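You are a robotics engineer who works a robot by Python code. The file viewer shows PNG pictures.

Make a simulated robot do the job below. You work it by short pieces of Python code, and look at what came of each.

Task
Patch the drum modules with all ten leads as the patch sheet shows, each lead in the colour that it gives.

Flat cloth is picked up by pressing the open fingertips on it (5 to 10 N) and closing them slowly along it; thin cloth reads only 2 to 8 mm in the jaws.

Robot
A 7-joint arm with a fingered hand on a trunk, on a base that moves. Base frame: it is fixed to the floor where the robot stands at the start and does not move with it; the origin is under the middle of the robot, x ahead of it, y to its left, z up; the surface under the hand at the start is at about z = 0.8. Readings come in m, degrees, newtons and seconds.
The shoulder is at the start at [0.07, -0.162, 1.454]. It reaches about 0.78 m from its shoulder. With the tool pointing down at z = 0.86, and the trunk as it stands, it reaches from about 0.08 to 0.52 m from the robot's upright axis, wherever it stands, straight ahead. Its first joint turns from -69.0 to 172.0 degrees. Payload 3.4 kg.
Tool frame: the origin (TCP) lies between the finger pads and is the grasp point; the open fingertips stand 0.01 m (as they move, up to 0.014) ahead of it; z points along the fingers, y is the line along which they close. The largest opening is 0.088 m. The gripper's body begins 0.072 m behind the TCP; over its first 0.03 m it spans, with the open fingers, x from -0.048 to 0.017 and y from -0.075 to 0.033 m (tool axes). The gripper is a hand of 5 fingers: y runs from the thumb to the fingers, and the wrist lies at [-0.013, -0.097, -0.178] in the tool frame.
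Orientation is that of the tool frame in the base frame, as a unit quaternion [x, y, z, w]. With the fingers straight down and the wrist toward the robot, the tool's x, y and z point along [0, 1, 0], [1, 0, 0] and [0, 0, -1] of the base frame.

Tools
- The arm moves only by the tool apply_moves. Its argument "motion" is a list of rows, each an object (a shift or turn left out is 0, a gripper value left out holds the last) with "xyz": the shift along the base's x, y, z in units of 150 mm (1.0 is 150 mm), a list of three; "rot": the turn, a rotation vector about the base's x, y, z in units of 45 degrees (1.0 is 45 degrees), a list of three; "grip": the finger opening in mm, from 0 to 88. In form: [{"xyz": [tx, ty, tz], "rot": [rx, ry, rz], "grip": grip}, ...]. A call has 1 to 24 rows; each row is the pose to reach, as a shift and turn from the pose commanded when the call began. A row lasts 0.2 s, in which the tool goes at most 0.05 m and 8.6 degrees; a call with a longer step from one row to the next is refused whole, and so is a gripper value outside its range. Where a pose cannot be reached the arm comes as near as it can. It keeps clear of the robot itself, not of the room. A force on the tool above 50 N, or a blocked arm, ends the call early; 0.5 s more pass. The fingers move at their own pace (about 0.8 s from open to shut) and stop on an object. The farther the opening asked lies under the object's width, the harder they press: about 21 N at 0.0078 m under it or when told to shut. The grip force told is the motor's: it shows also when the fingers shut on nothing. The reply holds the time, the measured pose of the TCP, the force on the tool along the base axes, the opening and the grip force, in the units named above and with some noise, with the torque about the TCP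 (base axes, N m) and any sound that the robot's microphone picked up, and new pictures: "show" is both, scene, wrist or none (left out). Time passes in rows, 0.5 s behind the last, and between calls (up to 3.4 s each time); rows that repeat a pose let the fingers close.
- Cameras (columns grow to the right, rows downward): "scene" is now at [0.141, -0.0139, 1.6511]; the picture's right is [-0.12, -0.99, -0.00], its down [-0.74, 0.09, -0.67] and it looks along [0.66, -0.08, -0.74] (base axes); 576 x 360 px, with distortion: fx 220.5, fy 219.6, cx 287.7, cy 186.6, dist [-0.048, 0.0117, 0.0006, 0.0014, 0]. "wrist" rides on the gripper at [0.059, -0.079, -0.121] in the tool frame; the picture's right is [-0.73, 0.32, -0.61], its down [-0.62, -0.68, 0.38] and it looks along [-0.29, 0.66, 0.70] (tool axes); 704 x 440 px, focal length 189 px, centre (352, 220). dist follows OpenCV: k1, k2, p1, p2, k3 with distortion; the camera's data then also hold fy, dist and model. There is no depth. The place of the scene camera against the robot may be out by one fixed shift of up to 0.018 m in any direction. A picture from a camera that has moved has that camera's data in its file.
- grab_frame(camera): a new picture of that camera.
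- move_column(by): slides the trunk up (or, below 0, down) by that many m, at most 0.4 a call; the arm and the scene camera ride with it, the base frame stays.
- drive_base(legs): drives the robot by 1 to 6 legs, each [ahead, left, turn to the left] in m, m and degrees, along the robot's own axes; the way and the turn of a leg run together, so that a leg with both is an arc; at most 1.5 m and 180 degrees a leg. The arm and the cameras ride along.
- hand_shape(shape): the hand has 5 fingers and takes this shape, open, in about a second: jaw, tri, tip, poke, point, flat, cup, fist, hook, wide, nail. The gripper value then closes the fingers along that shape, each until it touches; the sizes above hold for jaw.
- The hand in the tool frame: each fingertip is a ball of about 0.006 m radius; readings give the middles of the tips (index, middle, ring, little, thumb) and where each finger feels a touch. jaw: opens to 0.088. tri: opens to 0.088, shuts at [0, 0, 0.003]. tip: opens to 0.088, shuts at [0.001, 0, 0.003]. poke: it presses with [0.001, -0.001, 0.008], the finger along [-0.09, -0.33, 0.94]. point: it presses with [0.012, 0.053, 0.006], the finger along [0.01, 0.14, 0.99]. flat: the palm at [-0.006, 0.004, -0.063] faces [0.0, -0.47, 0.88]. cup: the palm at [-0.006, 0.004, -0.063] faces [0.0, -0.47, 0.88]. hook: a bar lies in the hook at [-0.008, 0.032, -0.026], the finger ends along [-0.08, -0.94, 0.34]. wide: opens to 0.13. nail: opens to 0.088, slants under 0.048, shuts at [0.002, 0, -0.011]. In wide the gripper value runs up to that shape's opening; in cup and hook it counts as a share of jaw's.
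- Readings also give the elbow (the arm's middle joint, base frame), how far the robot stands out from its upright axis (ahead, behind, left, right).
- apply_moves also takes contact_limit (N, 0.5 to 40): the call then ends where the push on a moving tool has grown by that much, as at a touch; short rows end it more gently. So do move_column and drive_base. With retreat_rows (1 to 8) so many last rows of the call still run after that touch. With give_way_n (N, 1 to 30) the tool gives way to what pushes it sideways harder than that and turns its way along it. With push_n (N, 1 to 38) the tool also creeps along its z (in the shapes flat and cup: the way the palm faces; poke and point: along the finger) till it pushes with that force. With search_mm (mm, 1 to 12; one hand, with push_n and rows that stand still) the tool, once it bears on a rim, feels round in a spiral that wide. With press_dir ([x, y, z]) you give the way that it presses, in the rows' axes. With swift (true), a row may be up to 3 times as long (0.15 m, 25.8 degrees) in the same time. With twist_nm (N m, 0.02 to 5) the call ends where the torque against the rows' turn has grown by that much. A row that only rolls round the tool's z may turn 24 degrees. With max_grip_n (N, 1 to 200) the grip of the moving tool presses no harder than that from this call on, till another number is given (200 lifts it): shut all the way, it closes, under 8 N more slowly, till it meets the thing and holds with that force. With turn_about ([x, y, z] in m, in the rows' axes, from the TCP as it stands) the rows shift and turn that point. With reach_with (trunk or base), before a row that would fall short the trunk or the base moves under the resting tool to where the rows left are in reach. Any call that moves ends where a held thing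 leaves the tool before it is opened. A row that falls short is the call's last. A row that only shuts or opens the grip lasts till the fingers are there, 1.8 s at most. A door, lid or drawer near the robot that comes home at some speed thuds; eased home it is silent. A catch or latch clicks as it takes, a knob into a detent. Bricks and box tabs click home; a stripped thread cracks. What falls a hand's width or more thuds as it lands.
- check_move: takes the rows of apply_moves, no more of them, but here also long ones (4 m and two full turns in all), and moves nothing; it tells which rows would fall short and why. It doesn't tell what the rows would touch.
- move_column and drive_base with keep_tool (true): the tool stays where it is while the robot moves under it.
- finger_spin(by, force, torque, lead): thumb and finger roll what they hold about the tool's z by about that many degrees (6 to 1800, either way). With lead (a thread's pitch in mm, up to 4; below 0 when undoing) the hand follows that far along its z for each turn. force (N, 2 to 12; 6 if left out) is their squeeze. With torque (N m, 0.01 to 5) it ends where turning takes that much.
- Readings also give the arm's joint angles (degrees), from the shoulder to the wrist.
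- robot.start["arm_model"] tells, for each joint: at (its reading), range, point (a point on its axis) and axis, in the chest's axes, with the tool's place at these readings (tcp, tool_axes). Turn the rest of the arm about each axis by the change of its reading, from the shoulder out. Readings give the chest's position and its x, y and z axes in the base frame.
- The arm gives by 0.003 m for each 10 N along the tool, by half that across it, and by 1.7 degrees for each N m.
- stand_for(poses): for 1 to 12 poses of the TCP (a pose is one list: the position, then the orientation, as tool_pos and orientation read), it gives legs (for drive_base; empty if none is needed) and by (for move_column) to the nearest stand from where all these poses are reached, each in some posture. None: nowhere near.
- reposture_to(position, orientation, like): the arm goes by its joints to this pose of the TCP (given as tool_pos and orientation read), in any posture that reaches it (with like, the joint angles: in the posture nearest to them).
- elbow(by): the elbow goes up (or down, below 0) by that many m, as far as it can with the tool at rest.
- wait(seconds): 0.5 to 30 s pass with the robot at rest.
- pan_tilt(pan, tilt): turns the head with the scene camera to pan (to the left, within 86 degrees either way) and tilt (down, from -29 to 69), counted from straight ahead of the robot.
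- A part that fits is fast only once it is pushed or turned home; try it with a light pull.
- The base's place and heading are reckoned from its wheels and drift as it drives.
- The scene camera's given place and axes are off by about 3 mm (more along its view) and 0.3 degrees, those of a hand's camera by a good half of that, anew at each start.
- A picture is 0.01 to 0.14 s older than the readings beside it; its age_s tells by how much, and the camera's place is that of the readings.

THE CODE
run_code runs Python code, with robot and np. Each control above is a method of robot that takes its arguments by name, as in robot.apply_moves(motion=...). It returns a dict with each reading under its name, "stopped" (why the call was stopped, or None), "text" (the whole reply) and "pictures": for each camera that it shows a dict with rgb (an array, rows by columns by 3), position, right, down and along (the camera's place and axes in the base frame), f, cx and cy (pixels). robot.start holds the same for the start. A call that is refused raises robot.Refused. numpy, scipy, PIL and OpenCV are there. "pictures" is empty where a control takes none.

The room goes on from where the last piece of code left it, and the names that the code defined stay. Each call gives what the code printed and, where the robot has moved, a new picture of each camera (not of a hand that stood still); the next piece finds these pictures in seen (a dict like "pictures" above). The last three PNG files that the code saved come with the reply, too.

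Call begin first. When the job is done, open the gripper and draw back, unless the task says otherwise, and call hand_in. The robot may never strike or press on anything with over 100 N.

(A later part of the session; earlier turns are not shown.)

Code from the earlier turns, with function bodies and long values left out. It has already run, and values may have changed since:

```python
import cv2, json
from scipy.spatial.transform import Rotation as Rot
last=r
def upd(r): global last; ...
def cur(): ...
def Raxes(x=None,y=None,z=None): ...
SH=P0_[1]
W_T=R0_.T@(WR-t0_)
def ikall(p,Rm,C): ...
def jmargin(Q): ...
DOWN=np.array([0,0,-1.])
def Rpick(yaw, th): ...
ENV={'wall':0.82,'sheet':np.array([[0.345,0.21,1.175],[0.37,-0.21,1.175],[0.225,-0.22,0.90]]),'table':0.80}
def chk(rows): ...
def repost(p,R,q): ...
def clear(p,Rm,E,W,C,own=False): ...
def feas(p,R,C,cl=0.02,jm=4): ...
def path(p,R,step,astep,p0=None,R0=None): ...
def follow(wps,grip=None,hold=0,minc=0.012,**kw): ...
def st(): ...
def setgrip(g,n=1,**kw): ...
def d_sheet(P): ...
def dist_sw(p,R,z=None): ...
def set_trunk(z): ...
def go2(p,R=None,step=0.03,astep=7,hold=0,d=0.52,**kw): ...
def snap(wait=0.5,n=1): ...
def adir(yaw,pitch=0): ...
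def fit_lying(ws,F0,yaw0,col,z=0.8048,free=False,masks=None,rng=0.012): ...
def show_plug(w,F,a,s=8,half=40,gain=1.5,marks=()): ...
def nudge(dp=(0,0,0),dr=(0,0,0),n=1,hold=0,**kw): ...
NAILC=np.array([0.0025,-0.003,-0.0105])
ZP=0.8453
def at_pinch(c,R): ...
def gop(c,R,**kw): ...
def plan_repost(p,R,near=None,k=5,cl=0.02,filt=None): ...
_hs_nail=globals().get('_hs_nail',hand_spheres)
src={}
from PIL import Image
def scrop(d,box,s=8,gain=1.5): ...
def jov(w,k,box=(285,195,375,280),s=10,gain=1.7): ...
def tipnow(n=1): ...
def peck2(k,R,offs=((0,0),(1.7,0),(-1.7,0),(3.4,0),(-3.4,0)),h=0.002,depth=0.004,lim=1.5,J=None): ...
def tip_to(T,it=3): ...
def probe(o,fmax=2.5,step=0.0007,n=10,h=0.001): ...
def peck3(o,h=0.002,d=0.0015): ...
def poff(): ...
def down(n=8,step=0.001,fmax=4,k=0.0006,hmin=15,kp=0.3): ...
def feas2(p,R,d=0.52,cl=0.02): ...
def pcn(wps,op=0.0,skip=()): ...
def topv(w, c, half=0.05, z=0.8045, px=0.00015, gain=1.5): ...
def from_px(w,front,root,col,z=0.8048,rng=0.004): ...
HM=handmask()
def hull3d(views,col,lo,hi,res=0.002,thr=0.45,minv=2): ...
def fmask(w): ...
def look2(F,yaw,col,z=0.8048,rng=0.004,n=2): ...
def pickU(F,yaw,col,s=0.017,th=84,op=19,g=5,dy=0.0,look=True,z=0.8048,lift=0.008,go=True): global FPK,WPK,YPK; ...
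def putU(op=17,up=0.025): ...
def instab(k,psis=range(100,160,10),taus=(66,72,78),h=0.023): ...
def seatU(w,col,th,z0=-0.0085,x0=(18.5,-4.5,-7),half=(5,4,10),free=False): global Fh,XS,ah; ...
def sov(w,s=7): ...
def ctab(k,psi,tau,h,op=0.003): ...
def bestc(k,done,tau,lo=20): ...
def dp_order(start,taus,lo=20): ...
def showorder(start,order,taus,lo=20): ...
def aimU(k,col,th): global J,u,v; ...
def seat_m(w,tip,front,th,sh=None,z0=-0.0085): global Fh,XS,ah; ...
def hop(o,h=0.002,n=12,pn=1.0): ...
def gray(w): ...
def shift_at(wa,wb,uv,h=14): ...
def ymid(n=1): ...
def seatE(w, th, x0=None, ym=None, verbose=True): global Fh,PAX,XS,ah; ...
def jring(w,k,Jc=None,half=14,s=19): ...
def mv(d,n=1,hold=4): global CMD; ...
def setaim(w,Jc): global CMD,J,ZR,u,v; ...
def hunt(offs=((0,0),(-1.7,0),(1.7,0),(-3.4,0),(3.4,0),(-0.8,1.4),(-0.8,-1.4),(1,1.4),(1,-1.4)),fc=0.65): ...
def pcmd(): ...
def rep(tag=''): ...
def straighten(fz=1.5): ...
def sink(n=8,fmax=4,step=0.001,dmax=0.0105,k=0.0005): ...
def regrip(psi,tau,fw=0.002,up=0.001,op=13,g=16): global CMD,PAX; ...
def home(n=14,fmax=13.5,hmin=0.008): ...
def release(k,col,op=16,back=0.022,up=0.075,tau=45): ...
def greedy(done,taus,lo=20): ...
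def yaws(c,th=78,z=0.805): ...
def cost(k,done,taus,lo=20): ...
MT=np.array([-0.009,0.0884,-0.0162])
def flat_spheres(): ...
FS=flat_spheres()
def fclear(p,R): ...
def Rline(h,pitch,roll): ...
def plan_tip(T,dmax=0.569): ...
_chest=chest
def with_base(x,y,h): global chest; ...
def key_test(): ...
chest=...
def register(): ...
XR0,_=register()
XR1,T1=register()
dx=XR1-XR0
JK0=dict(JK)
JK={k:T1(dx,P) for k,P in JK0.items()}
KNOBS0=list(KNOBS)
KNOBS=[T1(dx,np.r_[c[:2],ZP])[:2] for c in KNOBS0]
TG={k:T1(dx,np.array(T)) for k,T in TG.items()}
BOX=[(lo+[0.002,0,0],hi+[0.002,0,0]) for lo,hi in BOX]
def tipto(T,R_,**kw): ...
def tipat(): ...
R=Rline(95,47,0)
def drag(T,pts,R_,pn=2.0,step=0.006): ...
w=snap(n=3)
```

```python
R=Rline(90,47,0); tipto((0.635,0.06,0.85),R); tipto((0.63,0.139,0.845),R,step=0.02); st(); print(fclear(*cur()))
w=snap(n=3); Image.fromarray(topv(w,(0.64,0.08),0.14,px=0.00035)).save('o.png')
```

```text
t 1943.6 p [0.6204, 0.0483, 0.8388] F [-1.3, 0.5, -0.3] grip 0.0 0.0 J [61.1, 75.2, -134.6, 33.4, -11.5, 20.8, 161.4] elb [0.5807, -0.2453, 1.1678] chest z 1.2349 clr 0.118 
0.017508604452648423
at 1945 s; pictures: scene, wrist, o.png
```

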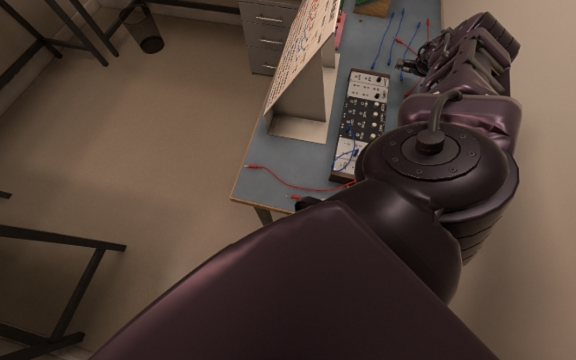

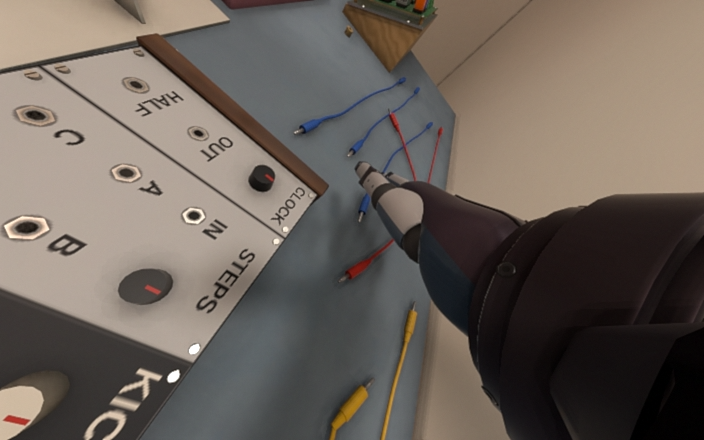

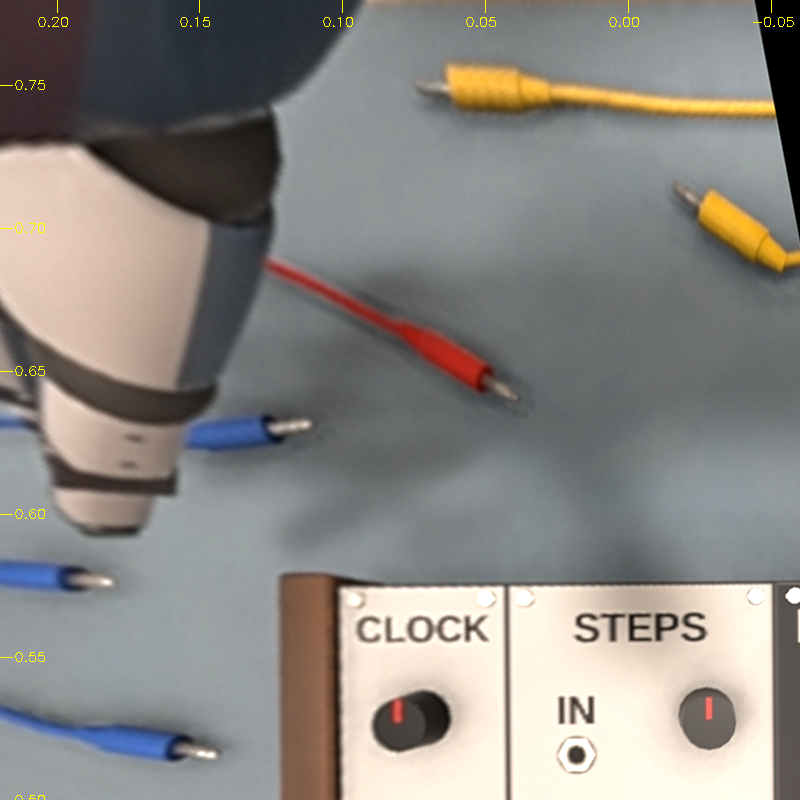

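```python
VT=np.array([0.0003,0.084,-0.017])
def vto(T,R_,**kw): return go2(np.array(T,float)-R_.apply(VT),R_,**kw)
def drag(T,pts,R_,pn=3.0,step=0.005):
    vto(np.r_[T[:2],0.821],R_,step=0.012); r=nudge([0,0,-0.018],n=9,contact_limit=2.0); print('  touch',r['stopped'] is not None,np.round(tipat(),4))
    upd(robot.apply_moves(motion=[{}]*6,push_n=pn,press_dir=[0,0,-1])); prev=np.array(T[:2],float); print('  press',np.round(tipat(),4),np.round(last['force'],1))
    for q in pts:
        d=np.r_[np.array(q)-prev,0]; n=int(np.ceil(np.linalg.norm(d)/step)); rows=[{'xyz':(d*i/n/0.15).tolist()} for i in range(1,n+1)]
        ok,t=chk(rows)
        if not ok: print(t); break
        r=upd(robot.apply_moves(motion=rows,push_n=pn,press_dir=[0,0,-1])); prev=np.array(q,float); print('  drag',r['stopped'],np.round(tipat(),4),np.round(last['force'],1),last['joint angles'])
    nudge([0,0,0.03],n=3)
for T in ((0.63,0.137,0.81),(0.622,0.04,0.81)): print(fclear(np.array(T)-R.apply(VT),R))
drag((0.630,0.137),[(0.626,0.09),(0.622,0.045)],R)
vto((0.622,0.125,0.86),R,step=0.02); w=snap(n=3); Image.fromarray(topv(w,(0.64,0.08),0.14,px=0.00035)).save('o.png')
```

```text
0.01325209454195182
0.003198065776895637
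  touch True [0.6386 0.1413 0.8048]
  press [0.6392 0.1414 0.8034] [0.  1.  2.5]
would fall short: row 6, 7, 8, 9, 10 (row 6: joint 3, 7 at its end (1 is at the shoulder); short by 0.006 m and 0.0 degrees; another posture of the arm reaches the last pose; with reach_with the robot looks for a place from which the rows are in reach)
Traceback (most recent call last):
  File "code251", line 14, in <module>
    vto((0.622,0.125,0.86),R,step=0.02); w=snap(n=3); Image.fromarray(topv(w,(0.64,0.08),0.14,px=0.00035)).save('o.png')
    ~~~^^^^^^^^^^^^^^^^^^^^^^^^^^^^^^^^
  File "code251", line 2, in vto
    def vto(T,R_,**kw): return go2(np.array(T,float)-R_.apply(VT),R_,**kw)
                               ~~~^^^^^^^^^^^^^^^^^^^^^^^^^^^^^^^^^^^^^^^^
Short: would fall short: row 1, 2 (row 1: joint 3, 7 at its end (1 is at the shoulder); short by 0.015 m and 0.0 degrees; another posture of the arm reaches the last pose; with reach_with the robot looks for a place from which the rows are in reach)
at 1956 s; pictures: scene, wrist
```

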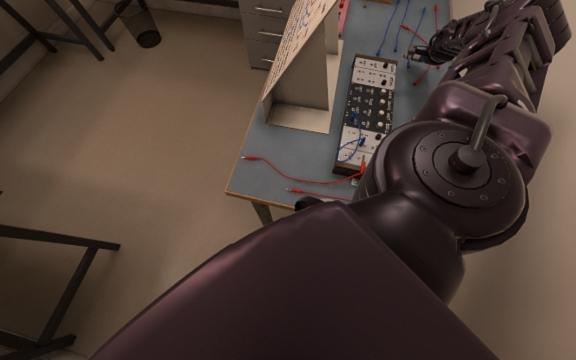

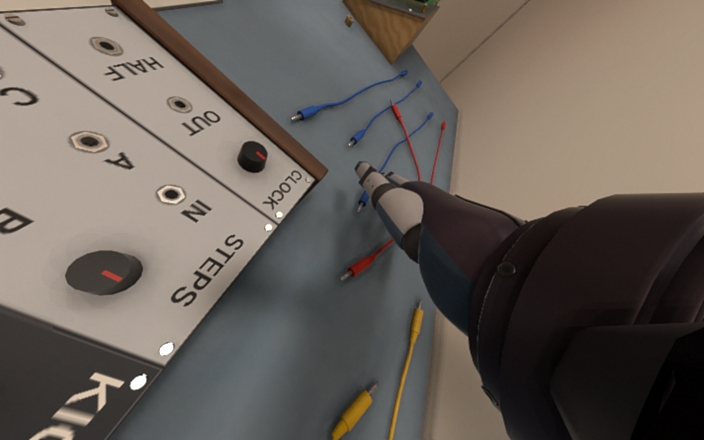

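```python
st(); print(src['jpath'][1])
p0,R0=cur()
for d in ([0,-0.02,0.06],[0,0,0.05],[0.0,-0.04,0.08]):
    print(d,chk([{'xyz':(np.array(d)*i/4/0.15).tolist()} for i in range(1,5)]))
C=chest(); Q,E=feas(p0+[0,-0.04,0.08],R0,C,cl=0.02,jm=6); print(np.round(np.degrees(Q[::6])))
```

```text
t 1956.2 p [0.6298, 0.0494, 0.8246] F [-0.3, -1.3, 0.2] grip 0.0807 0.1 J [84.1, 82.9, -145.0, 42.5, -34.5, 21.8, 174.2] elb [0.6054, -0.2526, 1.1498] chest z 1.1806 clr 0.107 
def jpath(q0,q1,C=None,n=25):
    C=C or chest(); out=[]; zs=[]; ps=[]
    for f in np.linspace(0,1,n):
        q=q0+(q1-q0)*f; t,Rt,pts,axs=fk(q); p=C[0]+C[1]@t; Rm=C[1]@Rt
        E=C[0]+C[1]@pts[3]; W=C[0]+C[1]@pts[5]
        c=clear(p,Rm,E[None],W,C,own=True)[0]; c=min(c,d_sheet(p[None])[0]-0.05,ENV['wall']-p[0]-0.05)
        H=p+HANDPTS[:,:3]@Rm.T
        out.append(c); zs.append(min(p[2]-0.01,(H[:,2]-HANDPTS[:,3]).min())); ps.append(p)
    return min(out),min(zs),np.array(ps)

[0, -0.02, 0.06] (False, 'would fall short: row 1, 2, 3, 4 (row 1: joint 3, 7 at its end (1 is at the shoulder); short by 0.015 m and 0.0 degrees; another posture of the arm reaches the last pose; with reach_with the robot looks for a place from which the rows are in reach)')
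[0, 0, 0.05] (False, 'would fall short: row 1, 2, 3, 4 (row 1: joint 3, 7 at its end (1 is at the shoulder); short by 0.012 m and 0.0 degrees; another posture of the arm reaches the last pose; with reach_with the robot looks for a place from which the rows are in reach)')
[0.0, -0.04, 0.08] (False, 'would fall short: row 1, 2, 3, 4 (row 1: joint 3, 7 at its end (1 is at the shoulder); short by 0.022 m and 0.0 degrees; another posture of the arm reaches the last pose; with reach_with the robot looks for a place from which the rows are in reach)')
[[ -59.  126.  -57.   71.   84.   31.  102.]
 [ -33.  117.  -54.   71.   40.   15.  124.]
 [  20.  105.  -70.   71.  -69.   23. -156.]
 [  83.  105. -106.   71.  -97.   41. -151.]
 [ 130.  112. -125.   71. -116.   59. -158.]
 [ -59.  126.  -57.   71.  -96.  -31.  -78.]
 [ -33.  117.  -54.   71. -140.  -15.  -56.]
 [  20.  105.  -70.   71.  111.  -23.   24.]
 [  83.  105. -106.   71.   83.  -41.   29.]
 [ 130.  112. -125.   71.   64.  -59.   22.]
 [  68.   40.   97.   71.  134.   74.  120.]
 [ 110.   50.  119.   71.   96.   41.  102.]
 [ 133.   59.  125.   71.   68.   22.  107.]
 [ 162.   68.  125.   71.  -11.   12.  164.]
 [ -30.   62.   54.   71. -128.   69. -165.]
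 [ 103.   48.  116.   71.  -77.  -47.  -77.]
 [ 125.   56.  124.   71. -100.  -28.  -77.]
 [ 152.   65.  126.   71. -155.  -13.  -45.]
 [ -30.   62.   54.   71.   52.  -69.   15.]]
at 1956 s; pictures: scene, wrist
```

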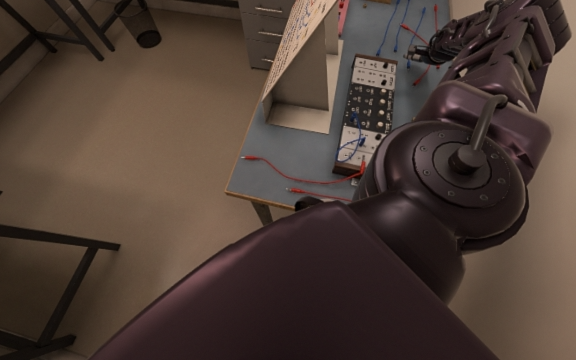

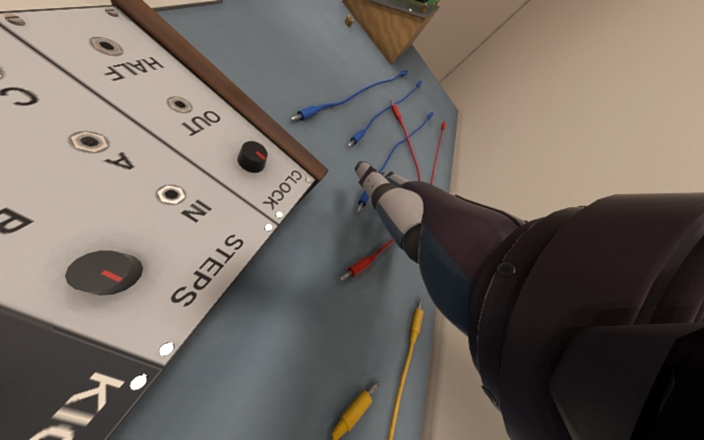

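```python
upd(robot.move_column(by=0.15)); st(); p0,R0=cur()
pl=plan_repost(p0+[-0.03,-0.05,0.0],R,near=[20,105,-70,71,111,-23,24],k=4,filt=lambda q:q[4]>60 and abs(q[6])<70 and q[2]<0)
```

```text
t 1958.5 p [0.6289, 0.0494, 0.9726] F [0.7, -0.2, -0.1] grip 0.0807 0.1 J [86.9, 82.9, -148.2, 43.0, -34.1, 21.6, 174.2] elb [0.6048, -0.2514, 1.3011] chest z 1.3274 clr 0.108 
  q [  9.  96. -63.  70.  88. -17.  48.] clear 0.089 zmin 0.952 box [ 0.6  -0.    0.96] [0.63 0.05 0.97]
  q [-22.  99. -40.  70.  97. -11.  47.] clear 0.081 zmin 0.944 box [ 0.6  -0.    0.95] [0.64 0.05 0.98]
  q [-38. 104. -33.  70. 117.  -5.  35.] clear 0.059 zmin 0.942 box [ 0.6  -0.    0.95] [0.67 0.05 0.99]
  q [ 100.   99. -136.   70.   76.  -30.   44.] clear 0.065 zmin 0.963 box [ 0.6  -0.    0.97] [0.63 0.08 1.01]
at 1958 s; pictures: scene, wrist
```

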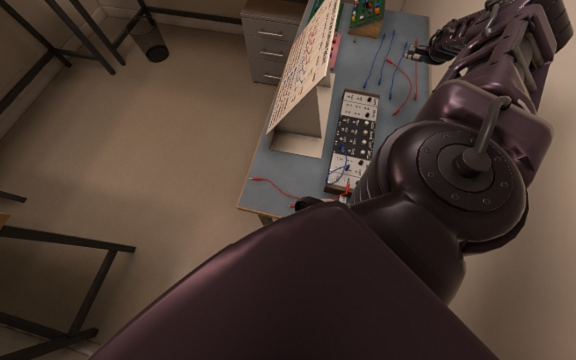

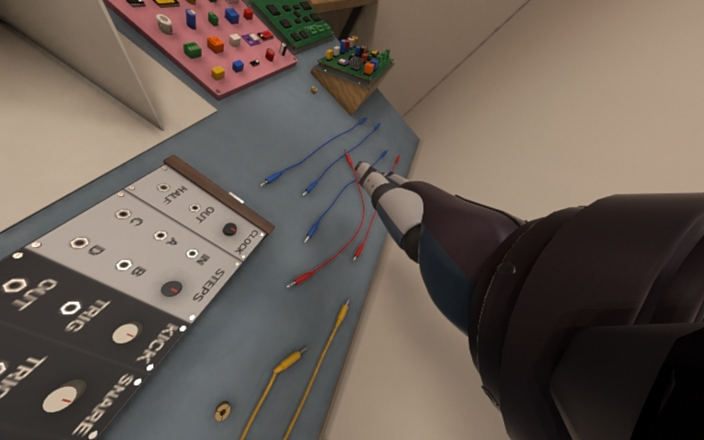

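```python
repost(p0+[-0.03,-0.05,0.0],R,pl[0][2]); st(); setgrip(88,n=2); print(last['fingertips'][1])
def drag(T,pts,R_,pn=2.5,step=0.004):
    tipto(np.r_[T[:2],0.835],R_,step=0.02); tipto(np.r_[T[:2],0.821],R_,step=0.012); r=nudge([0,0,-0.014],n=9,contact_limit=1.5); print('  touch',r['stopped'] is not None,np.round(tipat(),4))
    upd(robot.apply_moves(motion=[{}]*6,push_n=pn,press_dir=[0,0,-1])); prev=np.array(T[:2],float); print('  press',np.round(tipat(),4),np.round(last['force'],1))
    for q in pts:
        d=np.r_[np.array(q)-prev,0]; n=int(np.ceil(np.linalg.norm(d)/step)); rows=[{'xyz':(d*i/n/0.15).tolist()} for i in range(1,n+1)]
        ok,t=chk(rows)
        if not ok: print(t); break
        r=upd(robot.apply_moves(motion=rows,push_n=pn,press_dir=[0,0,-1])); prev=np.array(q,float); print('  drag',r['stopped'],np.round(tipat(),4),np.round(last['force'],1),last['joint angles'])
    nudge([0,0,0.03],n=3)
drag((0.630,0.138),[(0.628,0.10),(0.628,0.07)],R)
tipto((0.628,0.14,0.87),R,step=0.02); w=snap(n=3); Image.fromarray(topv(w,(0.64,0.1),0.14,px=0.00035)).save('o.png')
```

```text
t 1961.2 p [0.599, 0.0007, 0.9736] F [-0.2, -0.3, -0.5] grip 0.0807 0.1 J [58.9, 91.8, -110.2, 66.7, 82.7, -18.0, 49.0] elb [0.6431, -0.2722, 1.3372] chest z 1.355 clr 0.092 
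[-0.0091, 0.0896, -0.016]
  touch True [0.6307 0.1402 0.8134]
  press [0.6312 0.1398 0.8133] [-0.2  1.4  3.8]
  drag None [0.6281 0.0999 0.8046] [-0.2  0.1 -0.3] [61.3, 99.6, -99.8, 69.5, 87.5, -28.9, 36.5]
  drag None [0.6299 0.0726 0.8045] [0.6 0.4 2.4] [59.1, 104.2, -100.2, 79.6, 76.4, -26.9, 49.3]
at 1984 s; pictures: scene, wrist, o.png
```

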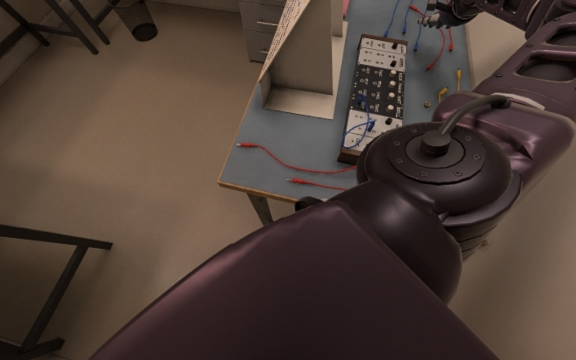

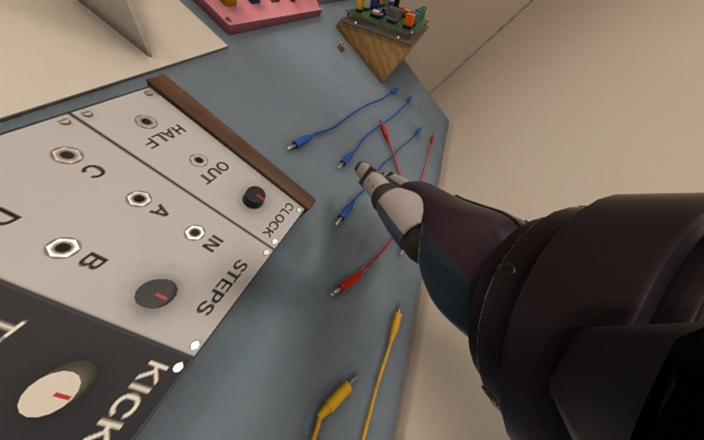

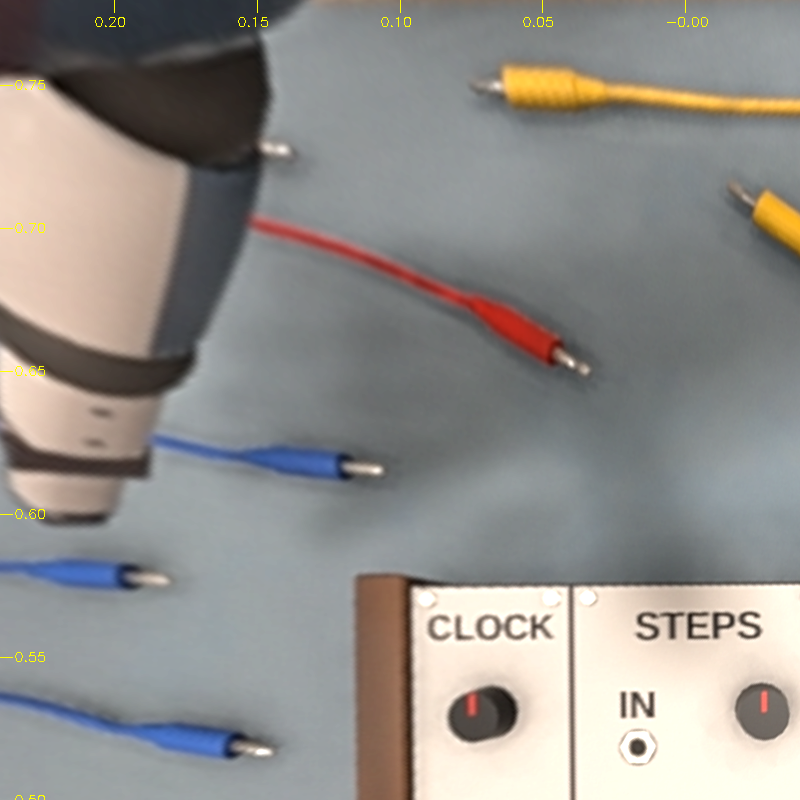

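```python
tipto((0.63,0.10,0.92),R,step=0.02)
for shp,gs in (('cup',(88,70,50)),('hook',(88,)),('flat',(88,40,0))):
    upd(robot.hand_shape(shape=shp))
    for g in gs:
        setgrip(g,n=4); T=np.array(last['fingertips']); print(shp,g,np.round(T*1000).astype(int).tolist(),'reach %.3f'%np.linalg.norm(T[1]-W_T))
```

```text
cup 88 [[16, 82, -21], [-7, 92, -20], [-33, 84, -23], [-54, 64, -33], [44, 34, -29]] reach 0.246
cup 70 [[16, 78, -18], [-7, 87, -15], [-31, 80, -18], [-54, 60, -29], [44, 34, -29]] reach 0.246
cup 50 [[15, 73, -13], [-8, 80, -8], [-30, 74, -13], [-51, 55, -23], [44, 34, -29]] reach 0.245
hook 88 [[7, 28, -14], [-9, 31, -8], [-24, 26, -13], [-40, 18, -26], [41, 41, -35]] reach 0.212
flat 88 [[10, 81, -20], [-10, 89, -17], [-27, 82, -20], [-46, 62, -29], [32, 48, -41]] reach 0.246
flat 40 [[10, 81, -20], [-10, 89, -17], [-27, 82, -20], [-46, 62, -29], [34, 49, -40]] reach 0.246
flat 0 [[10, 81, -20], [-10, 89, -17], [-27, 82, -20], [-46, 62, -29], [34, 49, -40]] reach 0.246
at 2002 s; pictures: scene, wrist
```

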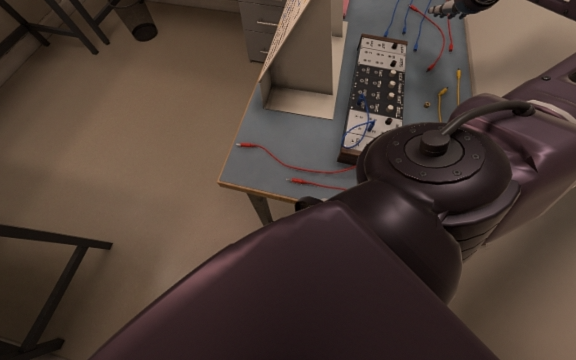

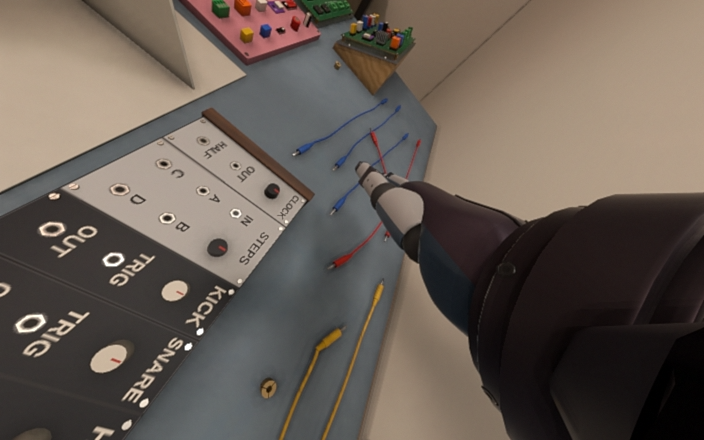

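```python
setgrip(88,n=2); TM,TR=np.array([-0.0095,0.089,-0.0165]),np.array([-0.0268,0.0815,-0.020]); CL=(TM+TR)/2
def Rclaw(h,pitch):
    rs=np.arange(-25,26,1.); dz=[abs(Rline(h,pitch,r).apply(TM-TR)[2]) for r in rs]; return Rline(h,pitch,rs[int(np.argmin(dz))])
def claw(T,pts,R_,pn=1.2,step=0.004,pt=None):
    pt=CL if pt is None else pt; mvto=lambda P,**kw:go2(np.array(P,float)-R_.apply(pt),R_,**kw)
    mvto(np.r_[T[:2],0.835],step=0.02); mvto(np.r_[T[:2],0.815],step=0.012); r=nudge([0,0,-0.015],n=9,contact_limit=1.5); print('  touch',r['stopped'] is not None,np.round(tipat(),4))
    nudge([0,0,0.0003],hold=2); prev=np.array(T[:2],float)
    for q in pts:
        d=np.r_[np.array(q)-prev,0]; n=int(np.ceil(np.linalg.norm(d)/step)); rows=[{'xyz':(d*i/n/0.15).tolist()} for i in range(1,n+1)]
        ok,t=chk(rows)
        if not ok: print(t); break
        r=upd(robot.apply_moves(motion=rows,contact_limit=6)); prev=np.array(q,float); print('  drag',r['stopped'],np.round(tipat(),4),np.round(last['force'],1))
        if r['stopped']: break
    nudge([0,0,0.03],n=3)
R=Rclaw(85,45); print(np.round(R.apply(TM-TR)*1000,1),[round(fclear(np.array(T)-R.apply(CL),R),3) for T in ((0.622,0.163,0.805),(0.63,0.10,0.805))])
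claw((0.622,0.163),[(0.624,0.13),(0.628,0.10)],R)
tipto((0.61,0.165,0.87),R,step=0.02); w=snap(n=3); Image.fromarray(topv(w,(0.62,0.12),0.14,px=0.00035)).save('o.png')
```

```text
[-14.1  13.    0.1] [np.float64(0.006), np.float64(-0.008)]
  touch True [0.6141 0.1697 0.806 ]
  drag None [0.6151 0.1376 0.8052] [0.1 0.5 1.2]
  drag stopped in row 5: the force on the tool changed by as much as was asked; the commanded pose now lies on the row's line, as far along as the tool got [0.6167 0.1234 0.8085] [-0.5 -0.2  5.2]
at 2024 s; pictures: scene, wrist, o.png
```

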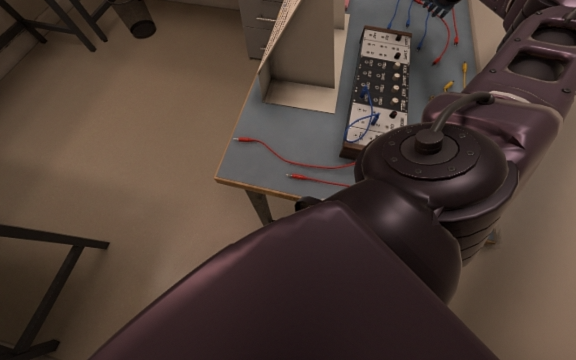

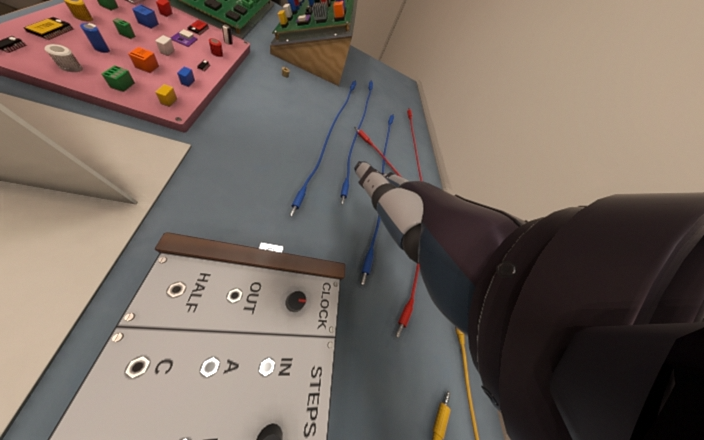

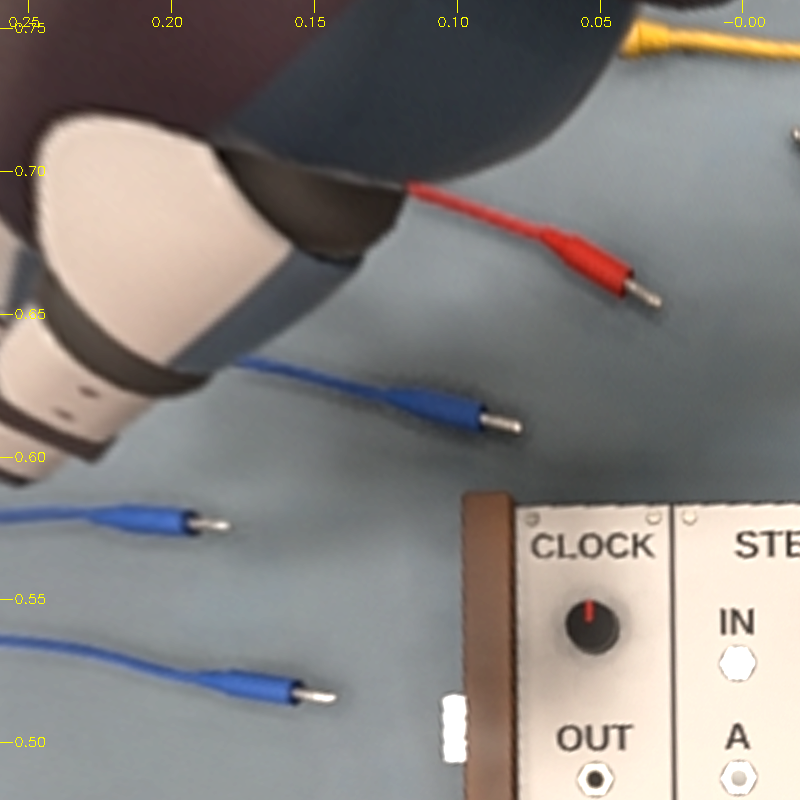

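```python
RC={(h,p):Rclaw(h,p) for h in range(65,130,5) for p in range(27,68,4)}
def plan_claw(pts,dmax=0.567):
    C=chest(); best=[]; P=[np.r_[a+(np.array(b)-a)*f,0.805] for a,b in zip(np.array(pts[:-1]),pts[1:]) for f in np.linspace(0,1,5)]
    for (h,pitch),R_ in RC.items():
        ps=[T-R_.apply(CL) for T in P]; c=min(fclear(p,R_) for p in ps)
        if c<0.004: continue
        for z in (1.0,1.03,1.06,1.10,1.15):
            d=max(dist_sw(p,R_,z) for p in ps)
            if d>dmax: continue
            Cz=(np.r_[C[0][:2],z],C[1]); ca=[]
            for p in (ps[0],ps[-1]):
                Q,E,W=ikall(p,R_.as_matrix(),Cz); ok=(jmargin(Q)>5) if len(Q) else []
                ca.append(np.percentile(clear(p,R_.as_matrix(),E,W,Cz)[ok],75) if len(Q) and ok.sum()>4 else -1)
            best.append((min(c+0.01,min(ca),0.01+(dmax-d)*0.5),h,pitch,z,d,c,min(ca)))
    best.sort(reverse=True); return [tuple(np.round(t,3).tolist()) for t in best[:3]]
def fclear(p,R):
    P=p+R.apply(FS[:,:3]); c=ENV['wall']-P[:,0]
    for lo,hi in BOX: c=np.minimum(c,np.linalg.norm(P-np.clip(P,lo,hi),axis=1))
    c=np.minimum(c,d_sheet(P))-FS[:,3]; far=np.linalg.norm(FS[:,:3]-CL,axis=1)>0.045
    return min(c.min(),(P[far,2]-FS[far,3]).min()-0.80)
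BOX[0]=(np.array([0.444,-0.34,0.7]),np.array([0.581,0.089,0.852]))
for nm,pts in {'blue2':[(0.580,0.229),(0.58,0.20)],'blue2b':[(0.58,0.225),(0.59,0.19)],'blue2c':[(0.58,0.20),(0.61,0.16)],'blue3':[(0.522,0.192),(0.53,0.17)],'blue3b':[(0.522,0.192),(0.56,0.185)],'blue1':[(0.622,0.13),(0.65,0.09)],'red1':[(0.732,0.188),(0.71,0.12)]}.items(): print(nm,plan_claw(pts))
```

```text
blue2 []
blue2b []
blue2c []
blue3 []
blue3b [(0.013, 105.0, 43.0, 1.0, 0.561, 0.005, 0.054), (0.012, 105.0, 43.0, 1.03, 0.563, 0.005, 0.058), (0.012, 90.0, 47.0, 1.0, 0.564, 0.009, 0.02)]
blue1 [(0.015, 65.0, 55.0, 1.1, 0.557, 0.005, 0.083), (0.015, 65.0, 55.0, 1.06, 0.552, 0.005, 0.083), (0.015, 65.0, 55.0, 1.03, 0.55, 0.005, 0.083)]
red1 [(0.015, 75.0, 27.0, 1.0, 0.556, 0.006, 0.043), (0.015, 70.0, 27.0, 1.0, 0.556, 0.005, 0.032), (0.014, 80.0, 27.0, 1.0, 0.558, 0.007, 0.056)]
at 2024 s; pictures: none, as the robot has not moved
```

```python
NS=_hs_nail(0.006)
def nclear(p,R_,S=None):
    S=NS if S is None else S
    P=p+R_.apply(S[:,:3]); c=ENV['wall']-P[:,0]
    for lo,hi in BOX: c=np.minimum(c,np.linalg.norm(P-np.clip(P,lo,hi),axis=1))
    c=np.minimum(c,d_sheet(P))-S[:,3]; far=S[:,2]<-0.02
    return min(c.min(),(P[far,2]-S[far,3]).min()-0.80+0.003)
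def plan_pinch(c,head,mis=30,inc=18,dmax=0.567,k=4):
    C=chest(); out=[]
    for base in (head,head-180):
        for dy in range(-mis,mis+1,10):
            for th in list(range(50,91,5))+list(range(100,146,5)):
                for roll in range(-inc,inc+1,6):
                    a=adir(base+dy); t=np.radians(th); R_=Raxes(x=a*np.sin(t)-DOWN*np.cos(t),z=a*np.cos(t)+DOWN*np.sin(t)); R_=Rot.from_rotvec(a*np.radians(roll))*R_
                    p=np.array(c)+[0,0,0.009*abs(np.sin(np.radians(roll)))]-R_.apply(NAILC); d=dist_sw(p,R_,1.02)
                    if d>dmax: continue
                    cl=nclear(p,R_)
                    if cl>0.004: out.append((abs(dy)/30+abs(roll)/12+max(0,d-0.555)*60+max(0,0.01-cl)*100+abs(th-90)/80,(base+dy)%360,th,roll,d,cl))
    out.sort(); return [tuple(np.round(t,3).tolist()) for t in out[:k]]
for nm,c,hd in (('blue2 pin',(0.578,0.184,0.805),268),('blue2',(0.579,0.196,0.805),268),('blue3',(0.518,0.163,0.805),262),('blue3 pin',(0.517,0.151,0.805),262),('red1',(0.730,0.157,0.805),268),('red1 pin',(0.728,0.144,0.805),268),('blue1',(0.618,0.10,0.805),257),('red2',(0.667,0.05,0.805),240)):
    print(nm,plan_pinch(c,hd,k=3))
```

```text
blue2 pin []
blue2 []
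blue3 []
blue3 pin []
red1 []
red1 pin []
blue1 []
red2 [(0.312, 240.0, 115.0, 0.0, 0.547, 0.013), (0.375, 240.0, 120.0, 0.0, 0.534, 0.012), (0.438, 240.0, 125.0, 0.0, 0.522, 0.011)]
at 2024 s; pictures: none, as the robot has not moved
```

```python
C=chest(); print(C[0]+C[1]@SH); print(np.round(_hs_nail(0.006)[::6]*1000).astype(int).tolist())
for nm,c in (('blue1',(0.618,0.10,0.805)),('blue3',(0.518,0.163,0.805))):
  for yaw in (80,100,120):
    for th in (57,66,80):
        R_=Rpick(yaw,th); p=at_pinch(c,R_); P=p+R_.apply(NS[:,:3]); far=NS[:,2]<-0.02
        print(nm,yaw,th,'d %.3f'%dist_sw(p,R_,1.02),'table %.3f'%((P[far,2]-NS[far,3]).min()-0.8),'box %.3f'%min((np.linalg.norm(P-np.clip(P,lo,hi),axis=1)-NS[:,3]).min() for lo,hi in BOX),'sheet %.3f'%(d_sheet(P)-NS[:,3]).min())
```

```text
[ 0.4753 -0.5323  1.089 ]
[[3, 10, -10, 6], [8, 33, -30, 6], [11, 25, -53, 8], [2, -34, -15, 6], [2, -43, -43, 8], [10, -32, -66, 10], [8, -40, -90, 14], [-8, 16, -32, 7], [-22, 5, -32, 6], [-31, -7, -52, 6], [-37, 14, -41, 7], [-38, 15, -61, 8], [-37, 1, -78, 10], [-36, -21, -92, 12], [12, 22, -62, 8], [9, -1, -82, 12], [4, -21, -96, 16], [25, -70, -135, 6], [50, -80, -133, 6], [-13, -60, -128, 40]]
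blue1 80 57 d 0.554 table 0.002 box -0.009 sheet 0.072
blue1 80 66 d 0.573 table 0.009 box -0.007 sheet 0.076
blue1 80 80 d 0.609 table 0.012 box 0.004 sheet 0.083
blue1 100 57 d 0.525 table 0.002 box -0.007 sheet 0.109
blue1 100 66 d 0.544 table 0.009 box -0.008 sheet 0.105
blue1 100 80 d 0.578 table 0.012 box -0.008 sheet 0.098
blue1 120 57 d 0.515 table 0.002 box 0.003 sheet 0.147
blue1 120 66 d 0.529 table 0.009 box 0.001 sheet 0.137
blue1 120 80 d 0.556 table 0.012 box -0.003 sheet 0.120
blue3 80 57 d 0.619 table 0.002 box -0.010 sheet -0.028
blue3 80 66 d 0.638 table 0.009 box 0.000 sheet -0.024
blue3 80 80 d 0.673 table 0.012 box 0.013 sheet -0.017
blue3 100 57 d 0.584 table 0.002 box -0.011 sheet 0.009
blue3 100 66 d 0.603 table 0.009 box -0.002 sheet 0.005
blue3 100 80 d 0.639 table 0.012 box 0.018 sheet -0.002
blue3 120 57 d 0.565 table 0.002 box -0.011 sheet 0.047
blue3 120 66 d 0.582 table 0.009 box 0.001 sheet 0.037
blue3 120 80 d 0.613 table 0.012 box 0.021 sheet 0.024
at 2024 s; pictures: none, as the robot has not moved
```

```python
P2=[(0.580,0.228),(0.582,0.20)]; P3=[(0.522,0.192),(0.545,0.178)]
def need(pts):
    P=[np.r_[a+(np.array(b)-a)*f,0.805] for a,b in zip(np.array(pts[:-1]),pts[1:]) for f in np.linspace(0,1,3)]; out=[]
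    for (h,pitch),R_ in RC.items():
        ps=[T-R_.apply(CL) for T in P]; c=min(fclear(p,R_) for p in ps)
        if c>0.004: out.append((round(max(dist_sw(p,R_,1.0) for p in ps),3),h,pitch,round(c,3)))
    return sorted(out)[:2]
try:
    for b in ((0.44,-0.704,145),(0.44,-0.69,155),(0.50,-0.69,155),(0.50,-0.704,155)):
        with_base(*b); print(b,need(P2),need(P3))
finally: chest=_chest
```

```text
(0.44, -0.704, 145) [(np.float64(0.587), 75, 39, np.float64(0.004)), (np.float64(0.588), 95, 39, np.float64(0.007))] [(np.float64(0.565), 90, 47, np.float64(0.004)), (np.float64(0.566), 85, 47, np.float64(0.004))]
(0.44, -0.69, 155) [(np.float64(0.573), 75, 39, np.float64(0.004)), (np.float64(0.577), 70, 39, np.float64(0.006))] [(np.float64(0.55), 85, 47, np.float64(0.004)), (np.float64(0.551), 90, 47, np.float64(0.004))]
(0.5, -0.69, 155) [(np.float64(0.566), 95, 39, np.float64(0.007)), (np.float64(0.568), 75, 39, np.float64(0.004))] [(np.float64(0.546), 90, 47, np.float64(0.004)), (np.float64(0.547), 95, 47, np.float64(0.005))]
(0.5, -0.704, 155) [(np.float64(0.579), 95, 39, np.float64(0.007)), (np.float64(0.582), 75, 39, np.float64(0.004))] [(np.float64(0.56), 90, 47, np.float64(0.004)), (np.float64(0.561), 95, 47, np.float64(0.005))]
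at 2024 s; pictures: none, as the robot has not moved
```

```python
ENV['boxes']=BOX
w=snap(n=3); FLM=HM.copy(); FLM=cv2.fillPoly(FLM.astype(np.uint8),[np.array([[352,160],[364,156],[420,180],[420,265],[405,255]],np.int32)],1)>0
FLM[200:300,325:372]=False
def lookf(F,yaw,col,rng=0.012):
    w=snap(n=3); F2,y2,pit,rms=fit_lying(w,np.r_[F[:2],0.8048],yaw,col,masks=[FLM],rng=rng); print('  plug',np.round(F2,4),'yaw %.1f rms %.2f'%(y2,rms)); globals()['IML']=show_plug(w,F2,adir(y2),s=5); return F2,y2
FB2,YB2=lookf((0.578,0.192),266,'b'); ims=[IML]
R=Rline(95,39,12); T=FB2-adir(YB2)*0.014; print(fclear(np.r_[T[:2],0.813]-R.apply(MT),R),dist_sw(np.r_[T[:2],0.813]-R.apply(MT),R,1.03))
tipto((0.60,0.165,0.86),R,step=0.015); st()
tipto(np.r_[T[:2]-[0,0.01],0.84],R,step=0.012); st(); print(fclear(*cur()))
Image.fromarray(np.hstack(ims)).save('o.png')
```

```text
plug [0.577  0.1979 0.8048] yaw 264.2 rms 0.20
0.017767797621104395 0.5700128537985738
t 2025.6 p [0.5832, 0.0781, 0.841] F [0.3, 0.0, 0.3] grip 0.0 0.0 J [55.4, 94.9, -80.7, 56.6, 98.8, -32.1, 26.0] elb [0.6484, -0.2751, 1.0924] chest z 1.0892 clr 0.087 
t 2026.9 p [0.5625, 0.1155, 0.8226] F [-0.2, -0.8, 0.4] grip 0.0 0.0 J [57.9, 80.5, -76.8, 32.6, 106.4, -36.5, 9.2] elb [0.5875, -0.2456, 1.0512] chest z 1.0892 clr 0.095 
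0.03738012876965738
at 2027 s; pictures: scene, wrist, o.png
```

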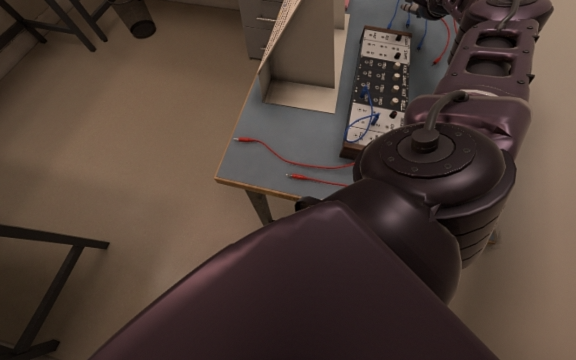

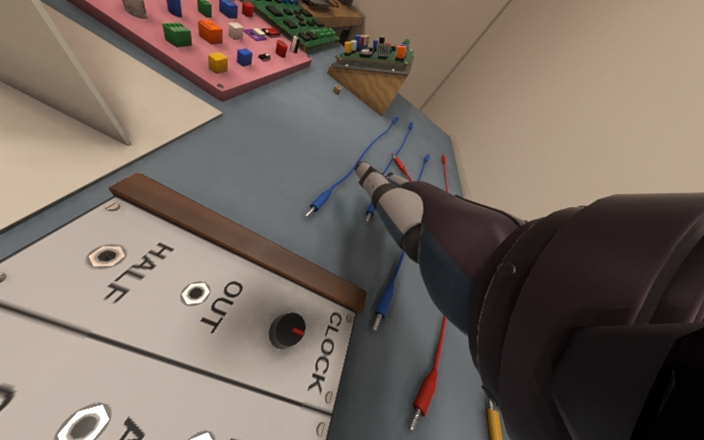

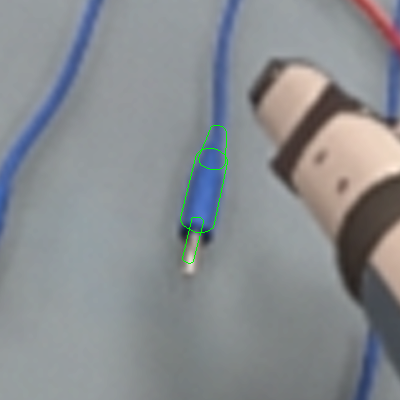

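```python
set_trunk(1.035)
def stroke(T,d,R_,pn=3.0):
    follow(path(np.r_[T[:2],0.822]-R_.apply(MT),R_,0.01,5),hold=2); r=nudge([0,0,-0.013],n=9,contact_limit=1.5); print('  touch',r['stopped'] is not None,np.round(tipat(),4),end='')
    upd(robot.apply_moves(motion=[{}]*5,push_n=pn,press_dir=[0,0,-1])); n=max(4,int(np.linalg.norm(d)/0.0015))
    r=upd(robot.apply_moves(motion=[{'xyz':(np.r_[d,0]*i/n/0.15).tolist()} for i in range(1,n+1)],push_n=pn,press_dir=[0,0,-1])); print(' end',np.round(tipat(),4),np.round(last['force'],1))
    nudge([0,0,0.02],n=3)
def peek():
    follow(path(np.array([0.605,0.175,0.86])-R.apply(MT),R,0.015,5),hold=1); return snap(n=3)
w0=peek(); stroke((0.577,0.203),[0,-0.009],R); w=peek()
Image.fromarray(np.hstack([topv(x,(0.58,0.19),0.05,px=0.0002) for x in (w0,w)])).save('o.png')
```

```text
touch True [0.5806 0.2049 0.8124] end [0.5778 0.1942 0.8132] [-0.2  1.2  2.2]
at 2041 s; pictures: scene, wrist, o.png
```

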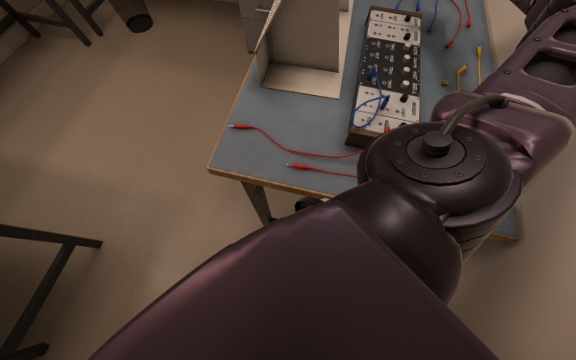

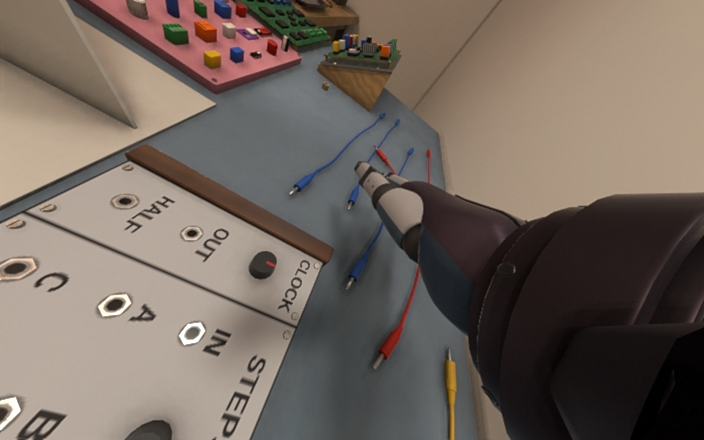

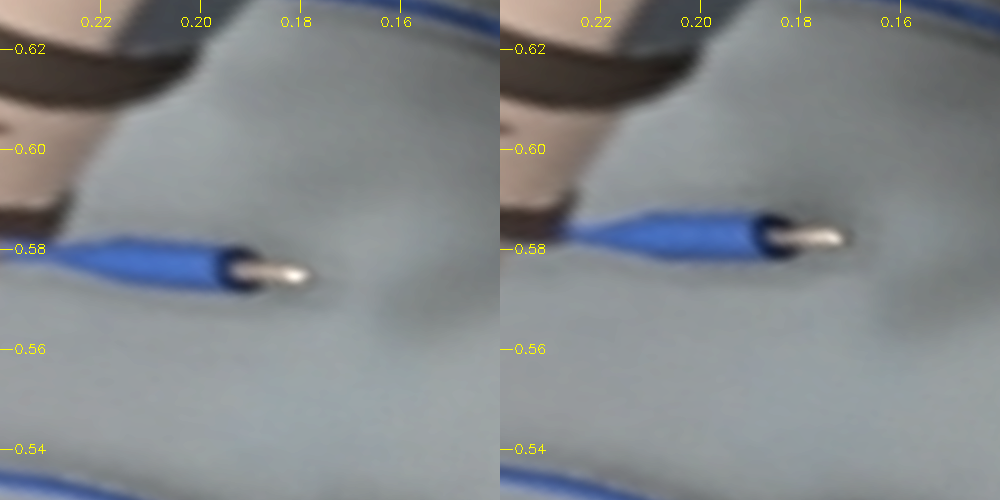

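```python
def peek(F):
    follow(path(np.array([F[0]+0.032,F[1]-0.012,0.86])-R.apply(MT),R,0.015,5),hold=1)
F_,Y_=np.array([0.583,0.190,0.8048]),269; ims=[]
for i in range(4):
    peek(F_); F_,Y_=lookf(F_,Y_,'b',rng=0.012); ims.append(IML)
    T=F_-adir(Y_)*0.009+[0.001,0,0]
    if fclear(np.r_[T[0],T[1]-0.01,0.812]-R.apply(MT),R)<0.004: print('tight'); break
    stroke(T,adir(Y_)[:2]*0.010,R); F_=F_+adir(Y_)*0.008
peek(F_); F_,Y_=lookf(F_,Y_,'b',rng=0.012); ims.append(IML)
Image.fromarray(np.hstack(ims)).save('o.png')
```

```text
plug [0.5822 0.1892 0.8048] yaw 268.5 rms 0.22
  touch True [0.5856 0.2006 0.8151] end [0.5862 0.189  0.8125] [1.  0.8 2.4]
  plug [0.5787 0.1842 0.8048] yaw 267.3 rms 0.21
  touch True [0.5805 0.1944 0.814 ] end [0.5796 0.1839 0.8149] [-0.1  0.4  2.7]
  plug [0.5791 0.1717 0.8048] yaw 267.4 rms 0.22
tight
  plug [0.5795 0.172  0.8048] yaw 267.1 rms 0.21
at 2064 s; pictures: scene, wrist, o.png
```

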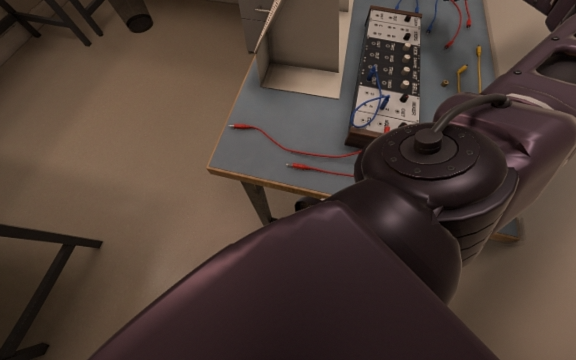

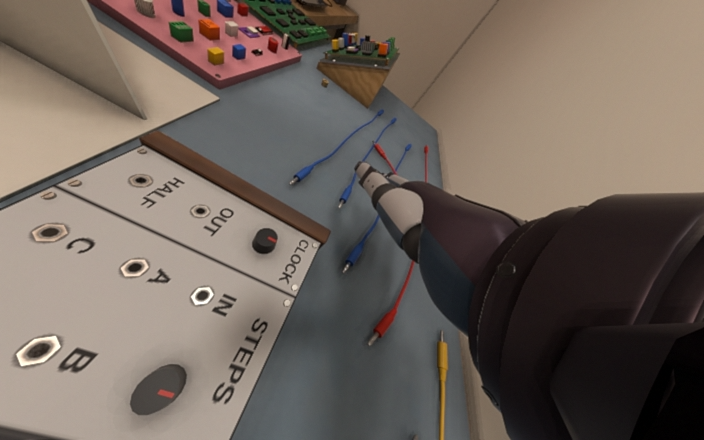

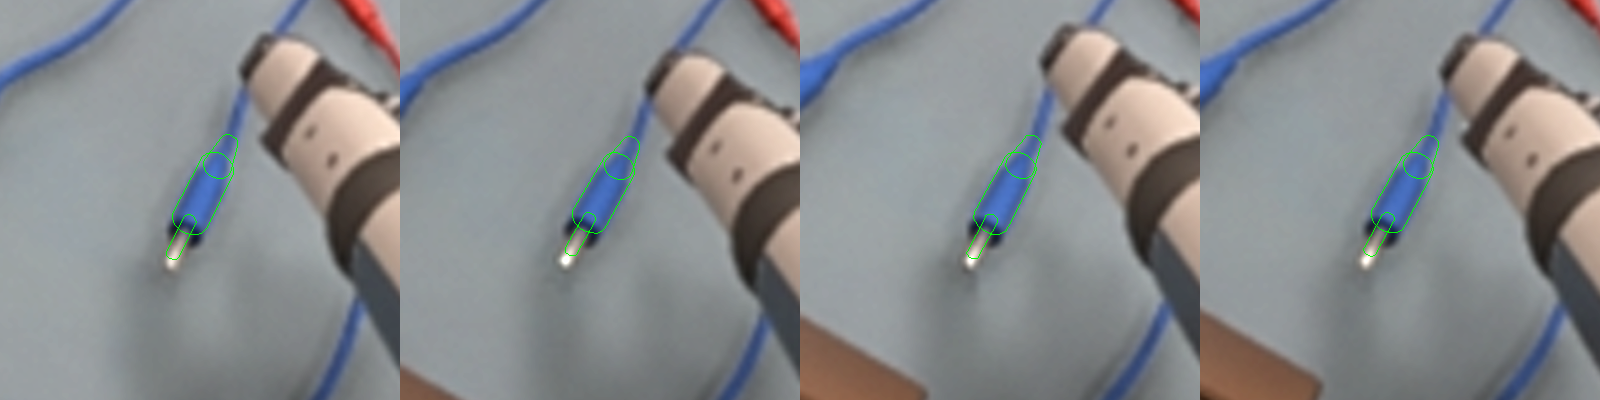

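```python
RC.update({(h,p):Rclaw(h,p) for h in range(50,135,5) for p in range(27,84,4) if (h,p) not in RC})
w=snap(n=3); Image.fromarray(topv(w,(0.62,0.12),0.14,px=0.00035)).save('o.png')
for nm,pts in {'blue1':[(0.623,0.130),(0.628,0.05),(0.625,-0.06)],'blue1a':[(0.623,0.130),(0.628,0.08)],'blue1b':[(0.628,0.08),(0.625,-0.06)],'blue2':[(0.581,0.206),(0.615,0.165)],'blue2b':[(0.615,0.165),(0.625,0.12)],'blue3':[(0.522,0.192),(0.56,0.185),(0.60,0.17)]}.items(): print(nm,plan_claw(pts))
```

```text
blue1 [(0.017, 120.0, 31.0, 1.06, 0.551, 0.007, 0.026), (0.017, 120.0, 31.0, 1.03, 0.545, 0.007, 0.026), (0.017, 120.0, 31.0, 1.0, 0.54, 0.007, 0.026)]
blue1a [(0.017, 120.0, 31.0, 1.06, 0.551, 0.007, 0.023), (0.017, 120.0, 31.0, 1.03, 0.545, 0.007, 0.023), (0.017, 120.0, 31.0, 1.0, 0.54, 0.007, 0.023)]
blue1b [(0.02, 130.0, 47.0, 1.03, 0.544, 0.01, 0.021), (0.02, 130.0, 47.0, 1.0, 0.543, 0.01, 0.021), (0.02, 130.0, 47.0, 1.06, 0.547, 0.01, 0.021)]
blue2 []
blue2b [(0.011, 120.0, 27.0, 1.0, 0.565, 0.005, 0.022)]
blue3 [(0.012, 90.0, 47.0, 1.0, 0.562, 0.004, 0.02), (0.012, 95.0, 47.0, 1.0, 0.563, 0.007, 0.031), (0.012, 90.0, 47.0, 1.03, 0.564, 0.004, 0.02)]
at 2064 s; pictures: scene, wrist, o.png
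```

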